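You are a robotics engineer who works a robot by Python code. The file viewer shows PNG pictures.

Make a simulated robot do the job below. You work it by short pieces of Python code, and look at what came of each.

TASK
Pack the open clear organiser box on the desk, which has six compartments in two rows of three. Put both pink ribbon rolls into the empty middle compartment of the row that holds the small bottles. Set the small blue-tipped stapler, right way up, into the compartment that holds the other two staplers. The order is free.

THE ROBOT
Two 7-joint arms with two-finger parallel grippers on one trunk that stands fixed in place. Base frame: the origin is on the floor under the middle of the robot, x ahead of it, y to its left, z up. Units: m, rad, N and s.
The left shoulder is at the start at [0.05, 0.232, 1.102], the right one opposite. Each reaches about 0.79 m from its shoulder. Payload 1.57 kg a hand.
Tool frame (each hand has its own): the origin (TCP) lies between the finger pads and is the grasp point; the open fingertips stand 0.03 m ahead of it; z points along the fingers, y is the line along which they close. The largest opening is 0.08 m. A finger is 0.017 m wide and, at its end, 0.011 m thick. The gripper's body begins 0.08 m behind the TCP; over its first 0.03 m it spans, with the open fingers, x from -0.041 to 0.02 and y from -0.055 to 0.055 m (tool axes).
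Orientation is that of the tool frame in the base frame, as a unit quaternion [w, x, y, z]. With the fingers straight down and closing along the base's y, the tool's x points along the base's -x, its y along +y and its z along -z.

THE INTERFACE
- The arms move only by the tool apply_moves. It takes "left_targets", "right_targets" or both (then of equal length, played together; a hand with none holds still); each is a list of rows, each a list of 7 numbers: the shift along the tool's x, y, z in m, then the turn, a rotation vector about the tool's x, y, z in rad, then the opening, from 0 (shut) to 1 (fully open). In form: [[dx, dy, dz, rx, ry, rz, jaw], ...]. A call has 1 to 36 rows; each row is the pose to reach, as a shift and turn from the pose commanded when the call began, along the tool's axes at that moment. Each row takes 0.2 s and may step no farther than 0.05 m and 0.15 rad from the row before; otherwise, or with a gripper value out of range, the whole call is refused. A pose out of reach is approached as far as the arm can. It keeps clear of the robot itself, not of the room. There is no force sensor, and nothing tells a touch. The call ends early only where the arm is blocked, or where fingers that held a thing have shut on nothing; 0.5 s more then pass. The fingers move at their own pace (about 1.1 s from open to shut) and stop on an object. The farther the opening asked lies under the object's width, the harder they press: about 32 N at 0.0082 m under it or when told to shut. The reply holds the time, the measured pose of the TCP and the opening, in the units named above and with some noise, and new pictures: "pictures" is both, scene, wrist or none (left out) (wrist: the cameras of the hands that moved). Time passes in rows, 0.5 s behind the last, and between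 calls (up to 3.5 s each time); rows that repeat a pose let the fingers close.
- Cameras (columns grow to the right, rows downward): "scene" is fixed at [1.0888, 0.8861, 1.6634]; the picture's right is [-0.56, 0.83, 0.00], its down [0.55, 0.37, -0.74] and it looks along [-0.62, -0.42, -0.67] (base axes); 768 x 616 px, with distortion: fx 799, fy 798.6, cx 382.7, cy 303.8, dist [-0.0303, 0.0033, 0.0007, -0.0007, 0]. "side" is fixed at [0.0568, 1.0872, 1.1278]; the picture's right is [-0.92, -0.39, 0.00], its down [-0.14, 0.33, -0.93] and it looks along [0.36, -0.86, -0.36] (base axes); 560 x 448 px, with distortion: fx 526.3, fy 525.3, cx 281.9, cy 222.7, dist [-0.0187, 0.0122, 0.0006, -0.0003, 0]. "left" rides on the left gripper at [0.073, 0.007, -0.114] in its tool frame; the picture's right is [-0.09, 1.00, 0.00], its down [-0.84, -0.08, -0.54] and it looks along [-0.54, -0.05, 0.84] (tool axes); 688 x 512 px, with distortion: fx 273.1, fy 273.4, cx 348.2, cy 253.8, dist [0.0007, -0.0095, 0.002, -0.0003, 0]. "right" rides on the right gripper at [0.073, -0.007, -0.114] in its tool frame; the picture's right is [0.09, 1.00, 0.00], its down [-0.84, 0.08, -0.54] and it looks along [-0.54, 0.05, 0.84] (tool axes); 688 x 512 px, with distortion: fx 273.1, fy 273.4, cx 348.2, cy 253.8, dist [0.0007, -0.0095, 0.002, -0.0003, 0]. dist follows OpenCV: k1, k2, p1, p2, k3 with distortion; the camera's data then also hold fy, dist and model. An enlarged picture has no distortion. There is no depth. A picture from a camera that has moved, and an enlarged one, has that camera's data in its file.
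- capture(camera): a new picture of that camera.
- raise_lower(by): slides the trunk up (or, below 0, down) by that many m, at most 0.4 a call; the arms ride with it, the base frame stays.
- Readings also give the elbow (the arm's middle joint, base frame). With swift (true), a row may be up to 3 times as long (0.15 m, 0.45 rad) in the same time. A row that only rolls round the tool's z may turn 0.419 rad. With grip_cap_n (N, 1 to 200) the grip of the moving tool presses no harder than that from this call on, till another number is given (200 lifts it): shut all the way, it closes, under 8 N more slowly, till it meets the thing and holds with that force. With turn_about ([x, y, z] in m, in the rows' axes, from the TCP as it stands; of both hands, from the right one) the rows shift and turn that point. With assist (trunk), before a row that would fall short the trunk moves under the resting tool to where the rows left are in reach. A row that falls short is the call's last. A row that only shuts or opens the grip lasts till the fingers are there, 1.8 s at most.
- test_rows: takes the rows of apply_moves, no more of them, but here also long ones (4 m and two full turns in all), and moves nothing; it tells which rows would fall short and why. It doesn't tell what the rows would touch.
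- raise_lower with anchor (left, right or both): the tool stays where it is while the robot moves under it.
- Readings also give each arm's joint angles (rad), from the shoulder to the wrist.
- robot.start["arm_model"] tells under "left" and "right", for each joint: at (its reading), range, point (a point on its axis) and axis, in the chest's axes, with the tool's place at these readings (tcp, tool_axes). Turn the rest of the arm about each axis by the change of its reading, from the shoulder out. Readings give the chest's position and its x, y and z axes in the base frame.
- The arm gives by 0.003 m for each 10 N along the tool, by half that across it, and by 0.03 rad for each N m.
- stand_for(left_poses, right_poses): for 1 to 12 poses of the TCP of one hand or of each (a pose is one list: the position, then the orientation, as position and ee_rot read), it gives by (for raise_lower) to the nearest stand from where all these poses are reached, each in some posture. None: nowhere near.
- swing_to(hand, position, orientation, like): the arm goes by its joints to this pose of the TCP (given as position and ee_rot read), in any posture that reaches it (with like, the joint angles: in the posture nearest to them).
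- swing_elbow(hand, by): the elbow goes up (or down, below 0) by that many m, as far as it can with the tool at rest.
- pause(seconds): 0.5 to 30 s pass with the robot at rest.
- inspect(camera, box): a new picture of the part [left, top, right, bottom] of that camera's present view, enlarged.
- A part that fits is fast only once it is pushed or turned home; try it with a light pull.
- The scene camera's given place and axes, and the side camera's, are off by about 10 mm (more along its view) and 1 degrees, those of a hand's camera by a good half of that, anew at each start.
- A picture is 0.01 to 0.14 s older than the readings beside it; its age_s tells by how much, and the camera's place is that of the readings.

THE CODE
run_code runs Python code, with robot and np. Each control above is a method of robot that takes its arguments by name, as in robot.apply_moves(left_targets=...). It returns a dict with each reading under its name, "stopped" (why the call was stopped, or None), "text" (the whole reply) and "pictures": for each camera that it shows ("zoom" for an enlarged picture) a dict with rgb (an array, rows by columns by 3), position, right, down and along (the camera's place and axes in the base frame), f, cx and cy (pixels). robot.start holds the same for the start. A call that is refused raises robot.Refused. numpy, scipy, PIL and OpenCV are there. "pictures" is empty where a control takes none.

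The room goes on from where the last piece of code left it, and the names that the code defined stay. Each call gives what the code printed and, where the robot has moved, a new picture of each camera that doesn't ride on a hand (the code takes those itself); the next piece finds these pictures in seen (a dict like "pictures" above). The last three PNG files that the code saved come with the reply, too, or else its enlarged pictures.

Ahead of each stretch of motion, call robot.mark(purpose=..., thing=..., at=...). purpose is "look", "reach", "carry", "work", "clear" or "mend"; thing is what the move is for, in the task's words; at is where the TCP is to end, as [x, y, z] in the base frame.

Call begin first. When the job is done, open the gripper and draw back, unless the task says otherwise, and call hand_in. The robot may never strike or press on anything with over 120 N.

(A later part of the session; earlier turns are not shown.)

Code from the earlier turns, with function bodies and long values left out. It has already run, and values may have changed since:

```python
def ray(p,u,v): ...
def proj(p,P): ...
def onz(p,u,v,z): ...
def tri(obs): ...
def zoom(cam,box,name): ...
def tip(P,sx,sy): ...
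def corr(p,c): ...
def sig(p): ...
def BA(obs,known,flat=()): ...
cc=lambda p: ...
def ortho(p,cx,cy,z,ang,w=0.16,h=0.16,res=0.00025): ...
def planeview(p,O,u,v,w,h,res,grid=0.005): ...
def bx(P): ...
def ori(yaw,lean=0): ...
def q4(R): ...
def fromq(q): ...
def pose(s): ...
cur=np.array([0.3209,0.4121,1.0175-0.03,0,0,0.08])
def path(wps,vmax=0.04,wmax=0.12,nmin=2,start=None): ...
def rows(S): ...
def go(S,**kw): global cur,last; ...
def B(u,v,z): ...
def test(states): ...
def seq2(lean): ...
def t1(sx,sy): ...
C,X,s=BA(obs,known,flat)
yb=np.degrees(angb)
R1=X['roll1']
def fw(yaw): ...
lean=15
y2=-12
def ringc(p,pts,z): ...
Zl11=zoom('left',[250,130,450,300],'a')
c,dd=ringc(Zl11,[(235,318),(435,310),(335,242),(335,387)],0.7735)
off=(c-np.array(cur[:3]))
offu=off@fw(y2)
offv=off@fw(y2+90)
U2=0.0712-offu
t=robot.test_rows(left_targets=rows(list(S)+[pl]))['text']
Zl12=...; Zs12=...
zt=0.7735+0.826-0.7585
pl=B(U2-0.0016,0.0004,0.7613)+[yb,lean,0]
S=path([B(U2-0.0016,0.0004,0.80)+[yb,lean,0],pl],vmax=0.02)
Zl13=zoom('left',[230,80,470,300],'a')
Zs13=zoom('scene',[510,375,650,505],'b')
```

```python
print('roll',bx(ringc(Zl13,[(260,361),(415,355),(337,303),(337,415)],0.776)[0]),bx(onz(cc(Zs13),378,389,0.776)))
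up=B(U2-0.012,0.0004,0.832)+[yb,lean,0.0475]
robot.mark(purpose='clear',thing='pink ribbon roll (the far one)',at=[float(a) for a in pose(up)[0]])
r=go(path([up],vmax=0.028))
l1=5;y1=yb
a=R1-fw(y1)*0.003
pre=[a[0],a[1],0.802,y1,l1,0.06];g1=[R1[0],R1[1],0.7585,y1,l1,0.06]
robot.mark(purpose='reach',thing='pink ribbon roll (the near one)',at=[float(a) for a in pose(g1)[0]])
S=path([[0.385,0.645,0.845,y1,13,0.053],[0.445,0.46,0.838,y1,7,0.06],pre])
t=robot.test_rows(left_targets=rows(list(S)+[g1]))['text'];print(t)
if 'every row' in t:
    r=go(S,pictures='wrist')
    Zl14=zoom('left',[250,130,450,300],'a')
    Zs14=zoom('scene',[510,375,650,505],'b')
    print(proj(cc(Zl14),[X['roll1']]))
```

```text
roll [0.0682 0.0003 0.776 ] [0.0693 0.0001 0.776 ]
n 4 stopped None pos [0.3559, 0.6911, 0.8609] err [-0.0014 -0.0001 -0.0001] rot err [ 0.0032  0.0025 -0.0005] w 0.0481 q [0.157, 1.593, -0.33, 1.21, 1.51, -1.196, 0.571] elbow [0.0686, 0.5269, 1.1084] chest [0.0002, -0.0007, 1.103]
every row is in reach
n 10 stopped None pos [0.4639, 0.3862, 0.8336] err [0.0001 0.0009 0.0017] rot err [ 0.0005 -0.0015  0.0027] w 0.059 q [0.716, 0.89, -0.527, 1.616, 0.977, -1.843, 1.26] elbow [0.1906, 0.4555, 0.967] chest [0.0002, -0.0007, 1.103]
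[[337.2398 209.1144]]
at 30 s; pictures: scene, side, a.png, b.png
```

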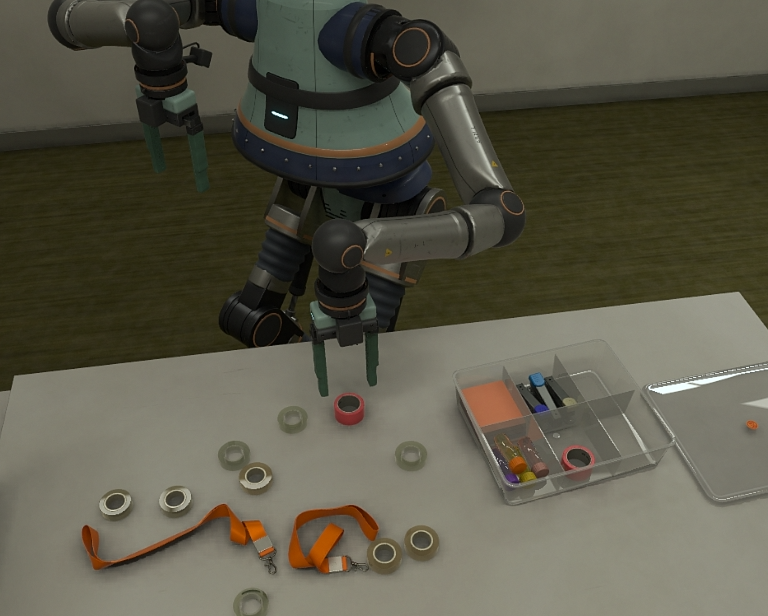

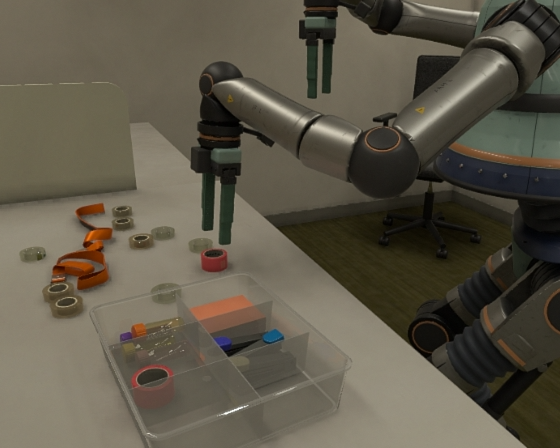

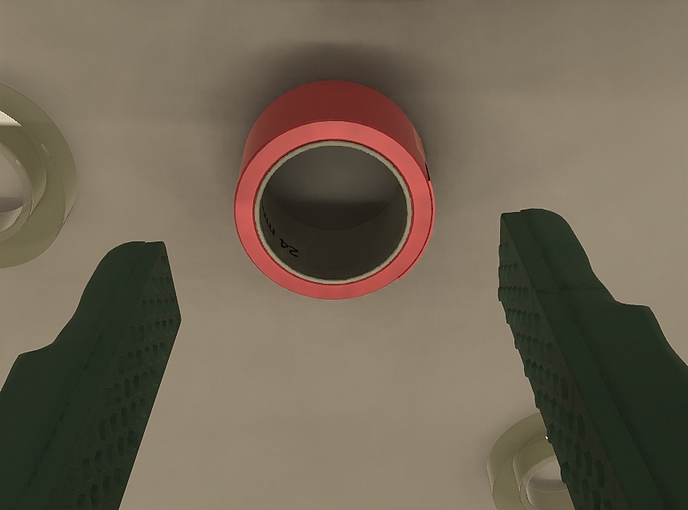

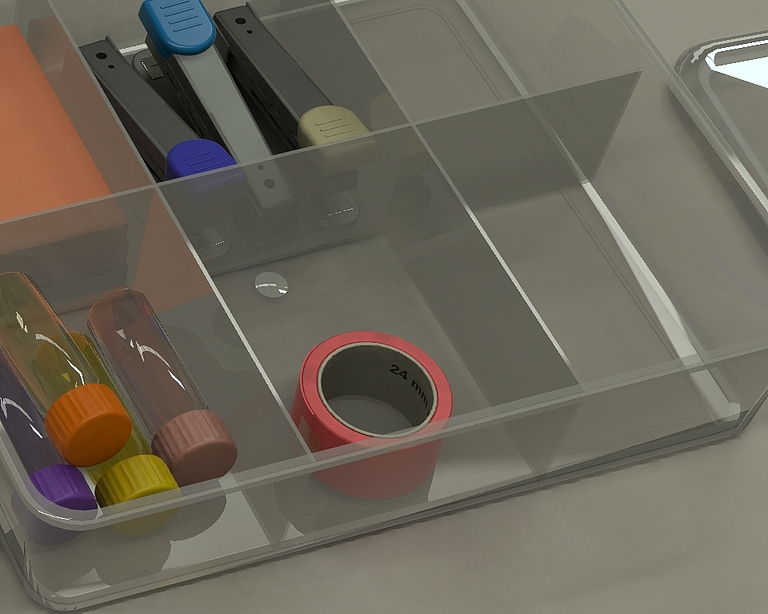

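```python
c1,dd=ringc(Zl14,[(254,212),(412,212),(333,140),(333,285)],0.7735);print(c1,dd,R1)
Zd14=zoom('side',[110,340,204,415],'c')
t=(c1+R1)/2+0.0007*fw(y1)
g1=[t[0],t[1],0.7585,y1,l1,0.06]
r=go(path([g1],vmax=0.018))
r=go([np.r_[cur[:5],0]],grip_cap_n=6,pictures='wrist')
Zl15=zoom('left',[250,130,450,300],'a')
Zs15=zoom('scene',[285,340,413,442],'b')
```

```text
[0.469  0.3902 0.7735] 0.03416441750118883 [0.4673 0.3897 0.7729]
n 4 stopped None pos [0.4671, 0.3876, 0.7882] err [ 0.0001 -0.0009 -0.0002] rot err [ 0.0023 -0.0007  0.0028] w 0.059 q [0.649, 0.869, -0.55, 1.553, 0.93, -1.731, 1.229] elbow [0.1822, 0.4518, 0.953] chest [0.0002, -0.0006, 1.103]
n 1 stopped None pos [0.4669, 0.3876, 0.7878] err [-0.0001 -0.0009 -0.0006] rot err [ 0.0023 -0.0007  0.0028] w 0.0424 q [0.648, 0.869, -0.55, 1.553, 0.93, -1.731, 1.229] elbow [0.1822, 0.4518, 0.953] chest [0.0002, -0.0006, 1.103]
at 33 s; pictures: scene, side, c.png, a.png, b.png
```

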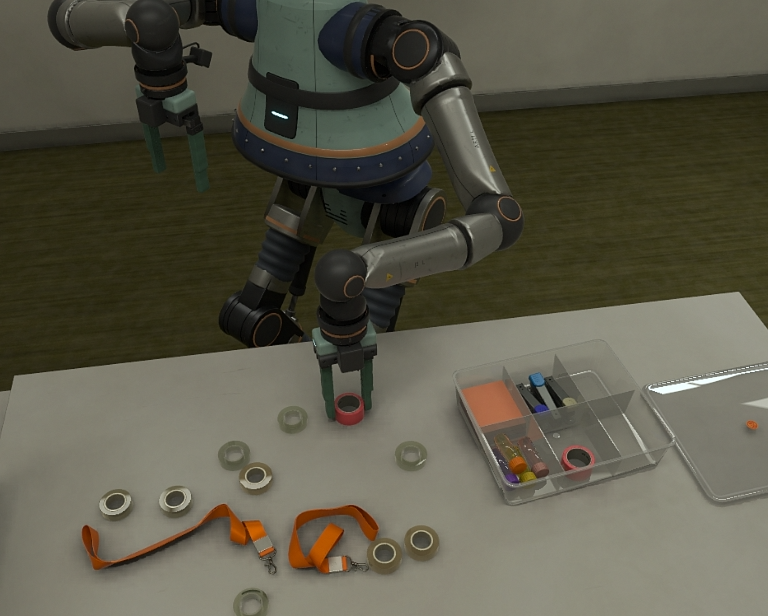

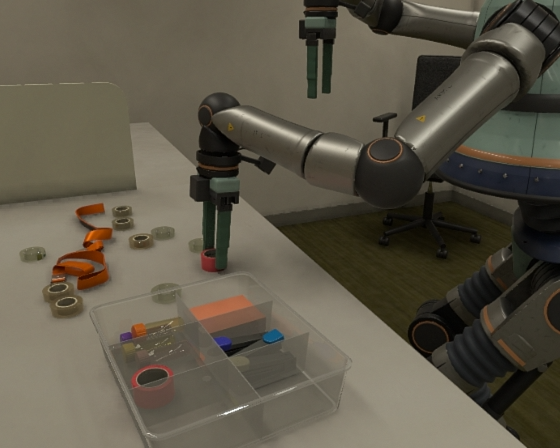

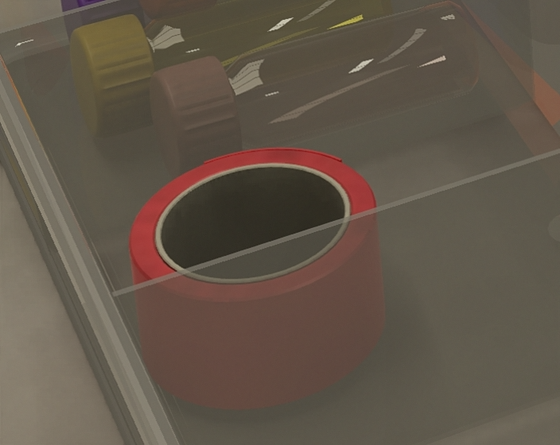

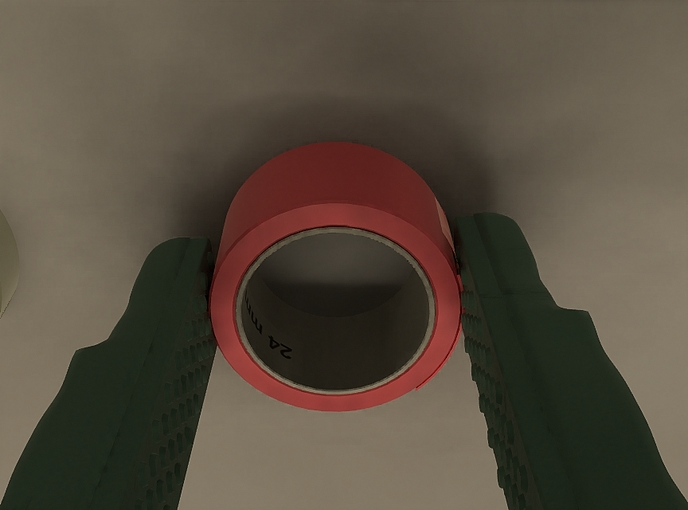

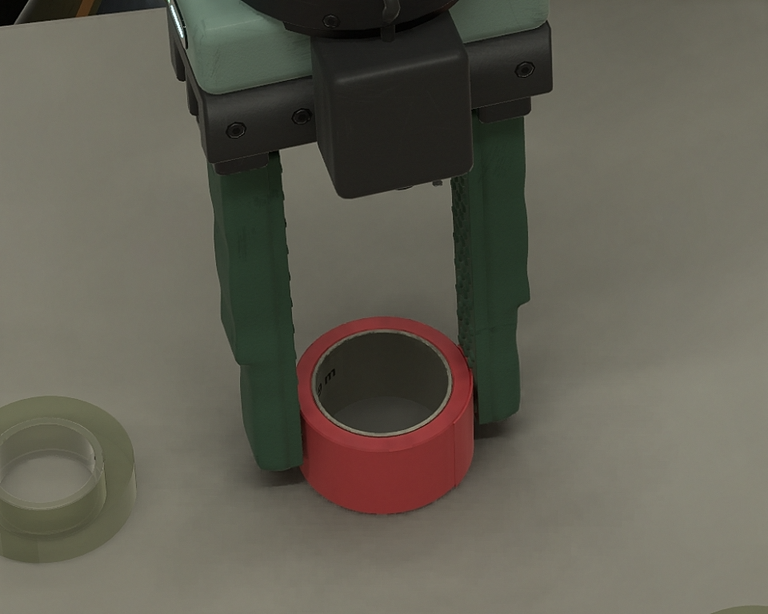

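```python
F,e=tri([(cc(Zs14),378,389),(cc(Zd14),253,222.5)]);print('first roll',bx(F),e)
c,dd=ringc(Zl15,[(235,312),(435,308),(335,227),(335,394)],0.7735);cs=onz(cc(Zs15),382.5,383,0.7735);print(c,cs,dd)
off=((c+cs)/2-np.array(cur[:3]));offu=off@fw(y1);offv=off@fw(y1+90);print(offu,offv)
U1=0.0245-offu
pl=B(U1,0.0003,0.7613)+[yb,l1,0]
robot.mark(purpose='carry',thing='pink ribbon roll (the near one)',at=[float(a) for a in pose(pl)[0]])
S=path([[cur[0]-0.002,cur[1]+0.005,0.795,y1,l1,0],[0.44,0.455,0.845,y1,l1,0],B(U1-0.012,-0.033,0.847)+[yb,l1,0],B(U1,0.0003,0.823)+[yb,l1,0]])
t=robot.test_rows(left_targets=rows(list(S)+[pl]))['text'];print(t)
if 'every row' in t:
    r=go(S,pictures='wrist')
    Zl16=zoom('left',[230,100,470,320],'a')
    Zs16=zoom('scene',[500,370,640,500],'b')
    Zd16=zoom('side',[120,290,250,410],'c')
    for k in ('x1','x2','f1','f2'): print(k,proj(cc(Zl16),X[k]))
```

```text
first roll [0.0692 0.0003 0.7755] [0.0002, 0.0002]
[0.4672 0.389  0.7735] [0.4681 0.3901 0.7735] 0.033638014075344655
-0.0013618485738191078 0.00014155585213247593
every row is in reach
n 12 stopped None pos [0.337, 0.6674, 0.8522] err [-0.0014  0.0003 -0.0007] rot err [-0.0004  0.0003  0.0028] w 0.0424 q [0.304, 1.552, -0.421, 1.176, 1.555, -1.381, 0.525] elbow [0.0691, 0.5274, 1.0916] chest [0.0002, -0.0006, 1.1029]
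x1 [[153.2468 157.6858]]
x2 [[501.6876 127.1711]]
f1 [[233.1085 449.566 ]]
f2 [[476.454  433.5705]]
at 35 s; pictures: scene, side, a.png, b.png, c.png
```

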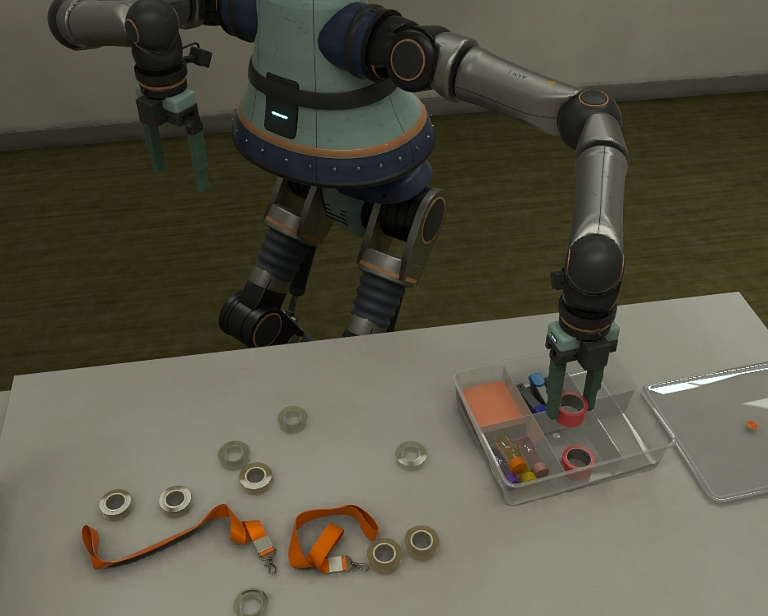

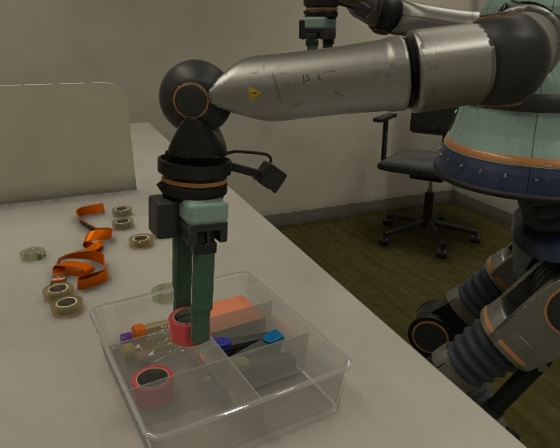

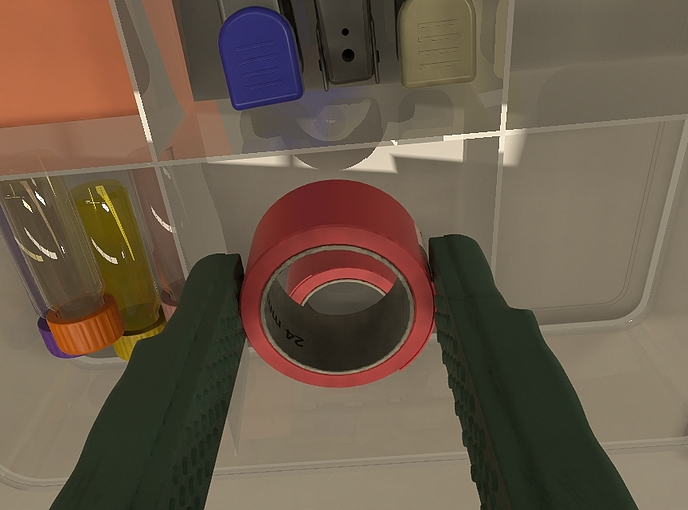

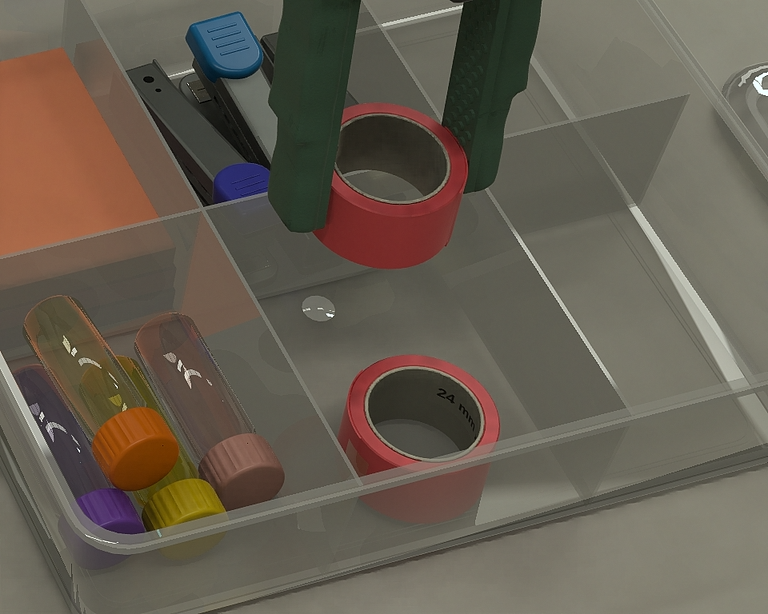

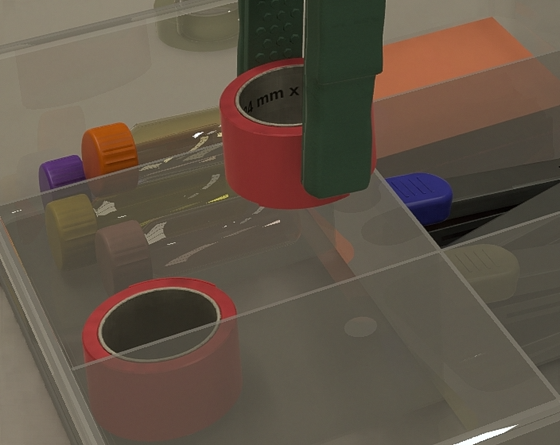

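```python
for zt in (0.836,0.837,0.838,0.839):
    a,da=ringc(Zl16,[(260,310),(415,306),(337,244),(337,375)],zt)
    b,db=ringc(Zs16,[(392,113),(451,160),(392,203),(340,177)],zt)
    c,dc=ringc(Zd16,[(233,100),(292,126),(295,67),(250,79),(250,120)],zt)
    print(zt,bx(a),round(da,4),bx(b),round(db,4),bx(c),round(dc,4))
print('div hand',bx(onz(cc(Zl16),155,164,0.8016)),bx(onz(cc(Zl16),503,133,0.8016)))
print('div scene',bx(onz(cc(Zs16),203,207,0.8016)),'side',bx(onz(cc(Zd16),443,249,0.8016)))
print('first roll near edge',bx(onz(cc(Zl16),345,268,0.7757)),bx(onz(cc(Zs16),400,355,0.7757)),bx(onz(cc(Zd16),236,305,0.7757)))
```

```text
0.836 [0.0266 0.0007 0.836 ] 0.0346 [0.0234 0.0013 0.836 ] 0.0345 [ 0.0255 -0.0018  0.836 ] 0.0327
0.837 [0.0259 0.0008 0.837 ] 0.0343 [0.0242 0.0007 0.837 ] 0.0345 [ 0.026  -0.0002  0.837 ] 0.0326
0.838 [0.0252 0.0008 0.838 ] 0.034 [0.0249 0.0001 0.838 ] 0.0344 [0.0266 0.0015 0.838 ] 0.0325
0.839 [0.0245 0.0009 0.839 ] 0.0337 [ 0.0257 -0.0004  0.839 ] 0.0344 [0.0271 0.0031 0.839 ] 0.0324
div hand [ 0.0017 -0.042   0.8016] [0.0013 0.0423 0.8016]
div scene [-0.0005 -0.0411  0.8016] side [-0.0009  0.0412  0.8016]
first roll near edge [0.0493 0.0011 0.7757] [0.0481 0.0028 0.7757] [0.0477 0.0027 0.7757]
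at 35 s; pictures: none, as the robot has not moved
```

```python
pl=B(U1,0.0001,0.7612)+[yb,l1,0]
r=go(path([pl],vmax=0.016),pictures='wrist')
Zl17=zoom('left',[230,100,470,320],'a')
Zs17=zoom('scene',[500,370,640,500],'b')
Zd17=zoom('side',[120,290,250,410],'c')
```

```text
n 6 stopped None pos [0.3367, 0.6674, 0.7916] err [-0.0019  0.0004  0.0005] rot err [ 0.0023 -0.0007  0.0028] w 0.0424 q [0.269, 1.447, -0.457, 1.115, 1.499, -1.274, 0.511] elbow [0.0786, 0.5237, 1.0617] chest [0.0002, -0.0006, 1.1029]
at 37 s; pictures: scene, side, a.png, b.png, c.png
```

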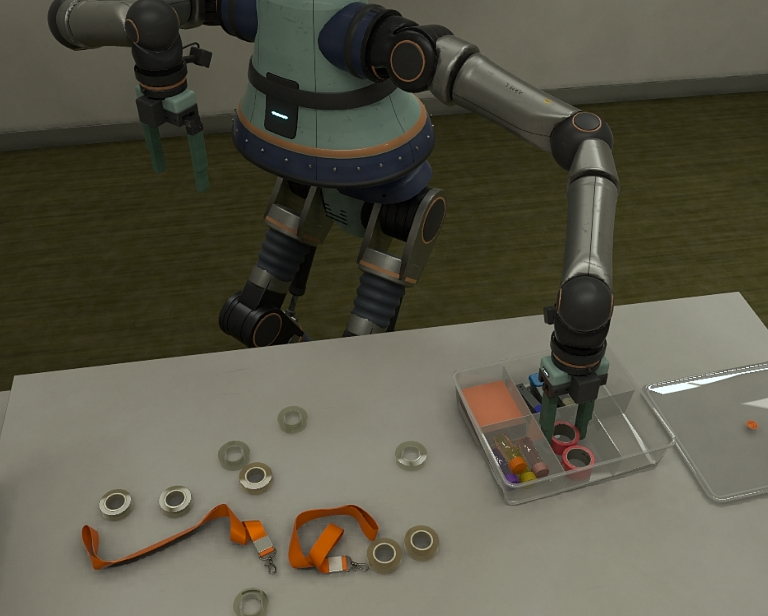

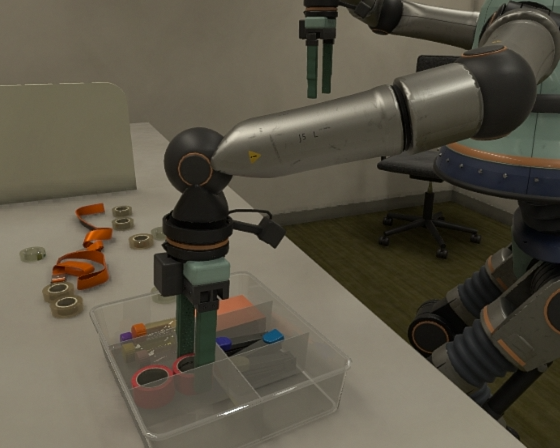

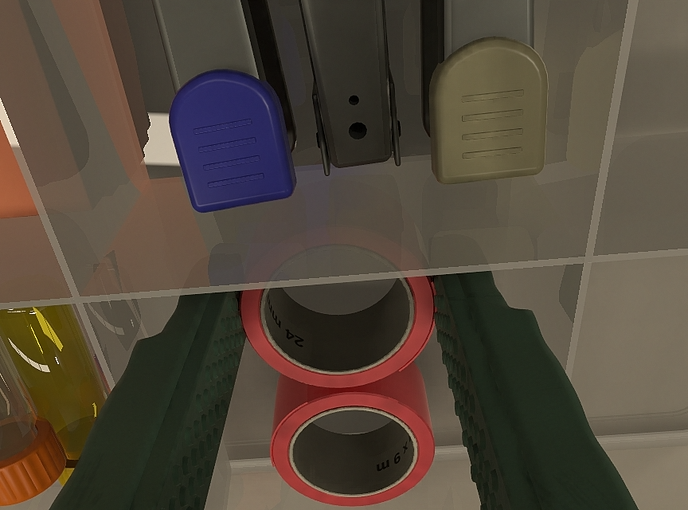

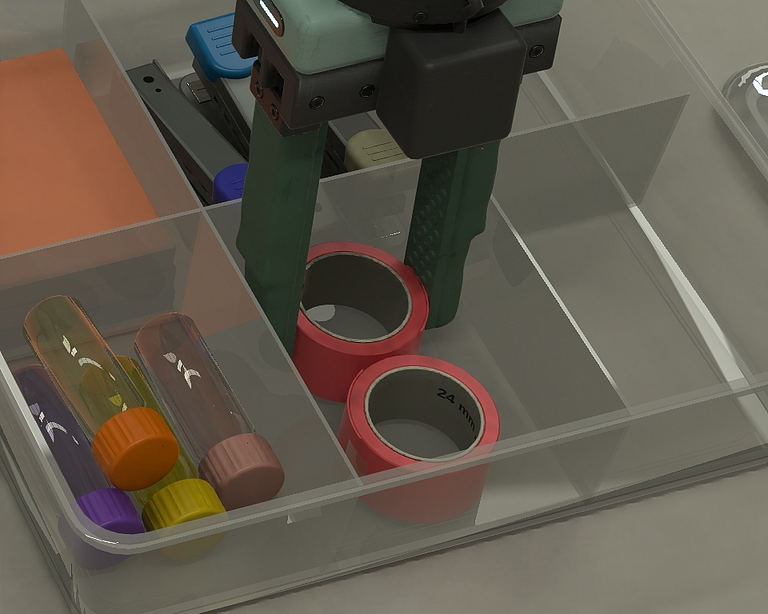

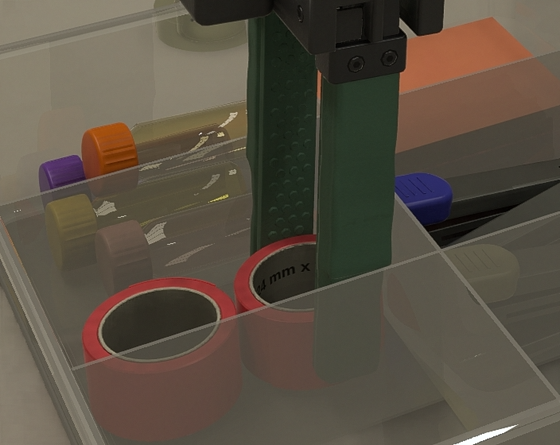

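```python
end=B(-0.06,-0.04,0.94)+[yb-8,2,0.08]
robot.mark(purpose='clear',thing='pink ribbon roll (the near one)',at=[float(a) for a in pose(end)[0]])
o=np.r_[cur[:5],0.047]
S=np.vstack([o,path([B(U1-0.001,0.0001,0.80)+[yb,l1,0.047],B(U1-0.003,0.0001,0.845)+[yb,l1,0.047],end],vmax=0.034,start=o)])
print(np.array([np.r_[bx(s[:3]),s[5]] for s in S]));test(S)
r=go(S,pictures='wrist')
Zl18=zoom('left',[260,130,480,350],'a')
Zs18=zoom('scene',[440,320,690,520],'b')
Zd18=zoom('side',[80,255,360,448],'c')
```

```text
[[ 0.0259  0.0001  0.7612  0.047 ]
 [ 0.0257  0.0001  0.7713  0.047 ]
 [ 0.025   0.0001  0.7958  0.047 ]
 [ 0.0239  0.0001  0.8285  0.047 ]
 [ 0.0208 -0.0005  0.8572  0.0475]
 [ 0.0094 -0.0056  0.883   0.0517]
 [-0.0104 -0.0153  0.9067  0.0596]
 [-0.0351 -0.0276  0.9261  0.0698]
 [-0.0529 -0.0365  0.9364  0.0771]
 [-0.06   -0.04    0.94    0.08  ]]
every row is in reach
n 10 stopped None pos [0.3165, 0.5759, 0.97] err [-0.0014 -0.0001  0.    ] rot err [-0.0011 -0.0001  0.0036] w 0.0775 q [0.476, 1.859, -0.496, 1.583, 1.805, -1.539, 0.642] elbow [0.0296, 0.5177, 1.1741] chest [0.001, -0.0008, 1.1019]
at 40 s; pictures: scene, side, a.png, b.png, c.png
```

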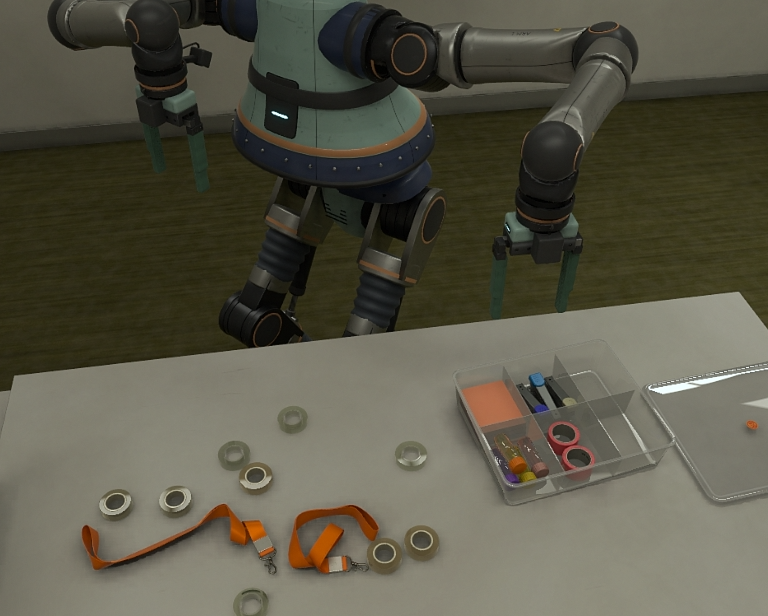

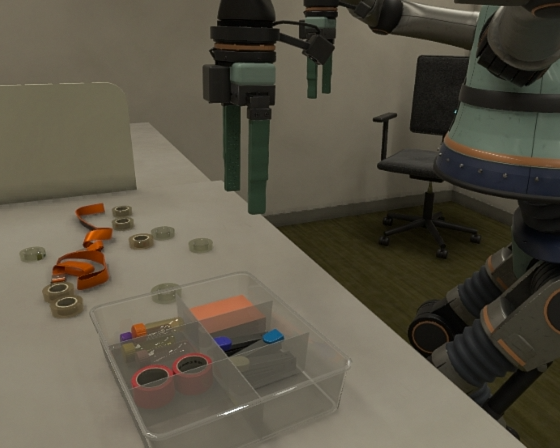

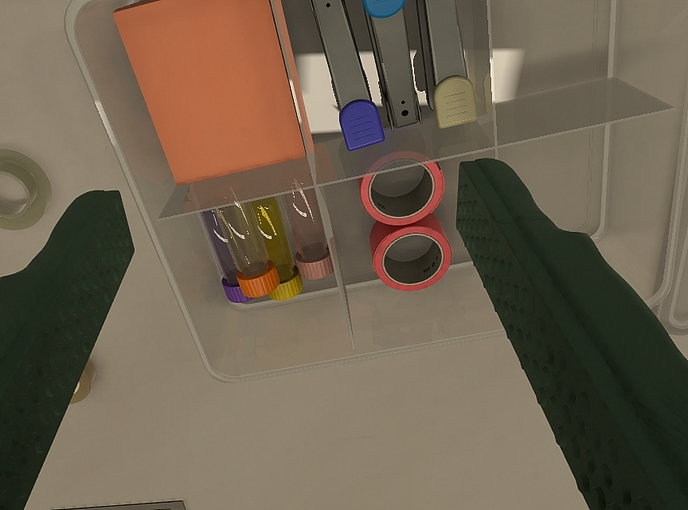

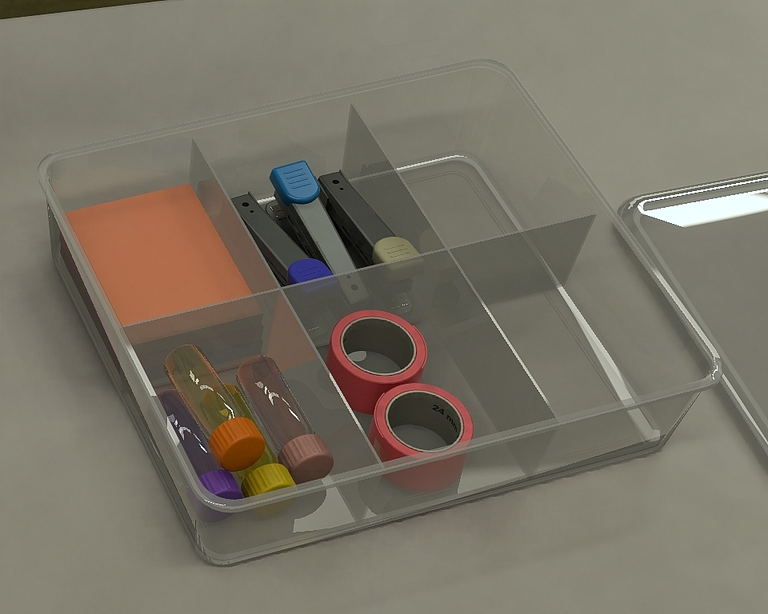

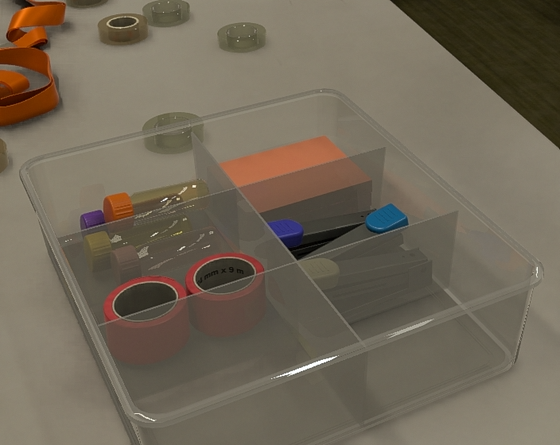

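Request:
hand_in()

```text
Handed in.
```

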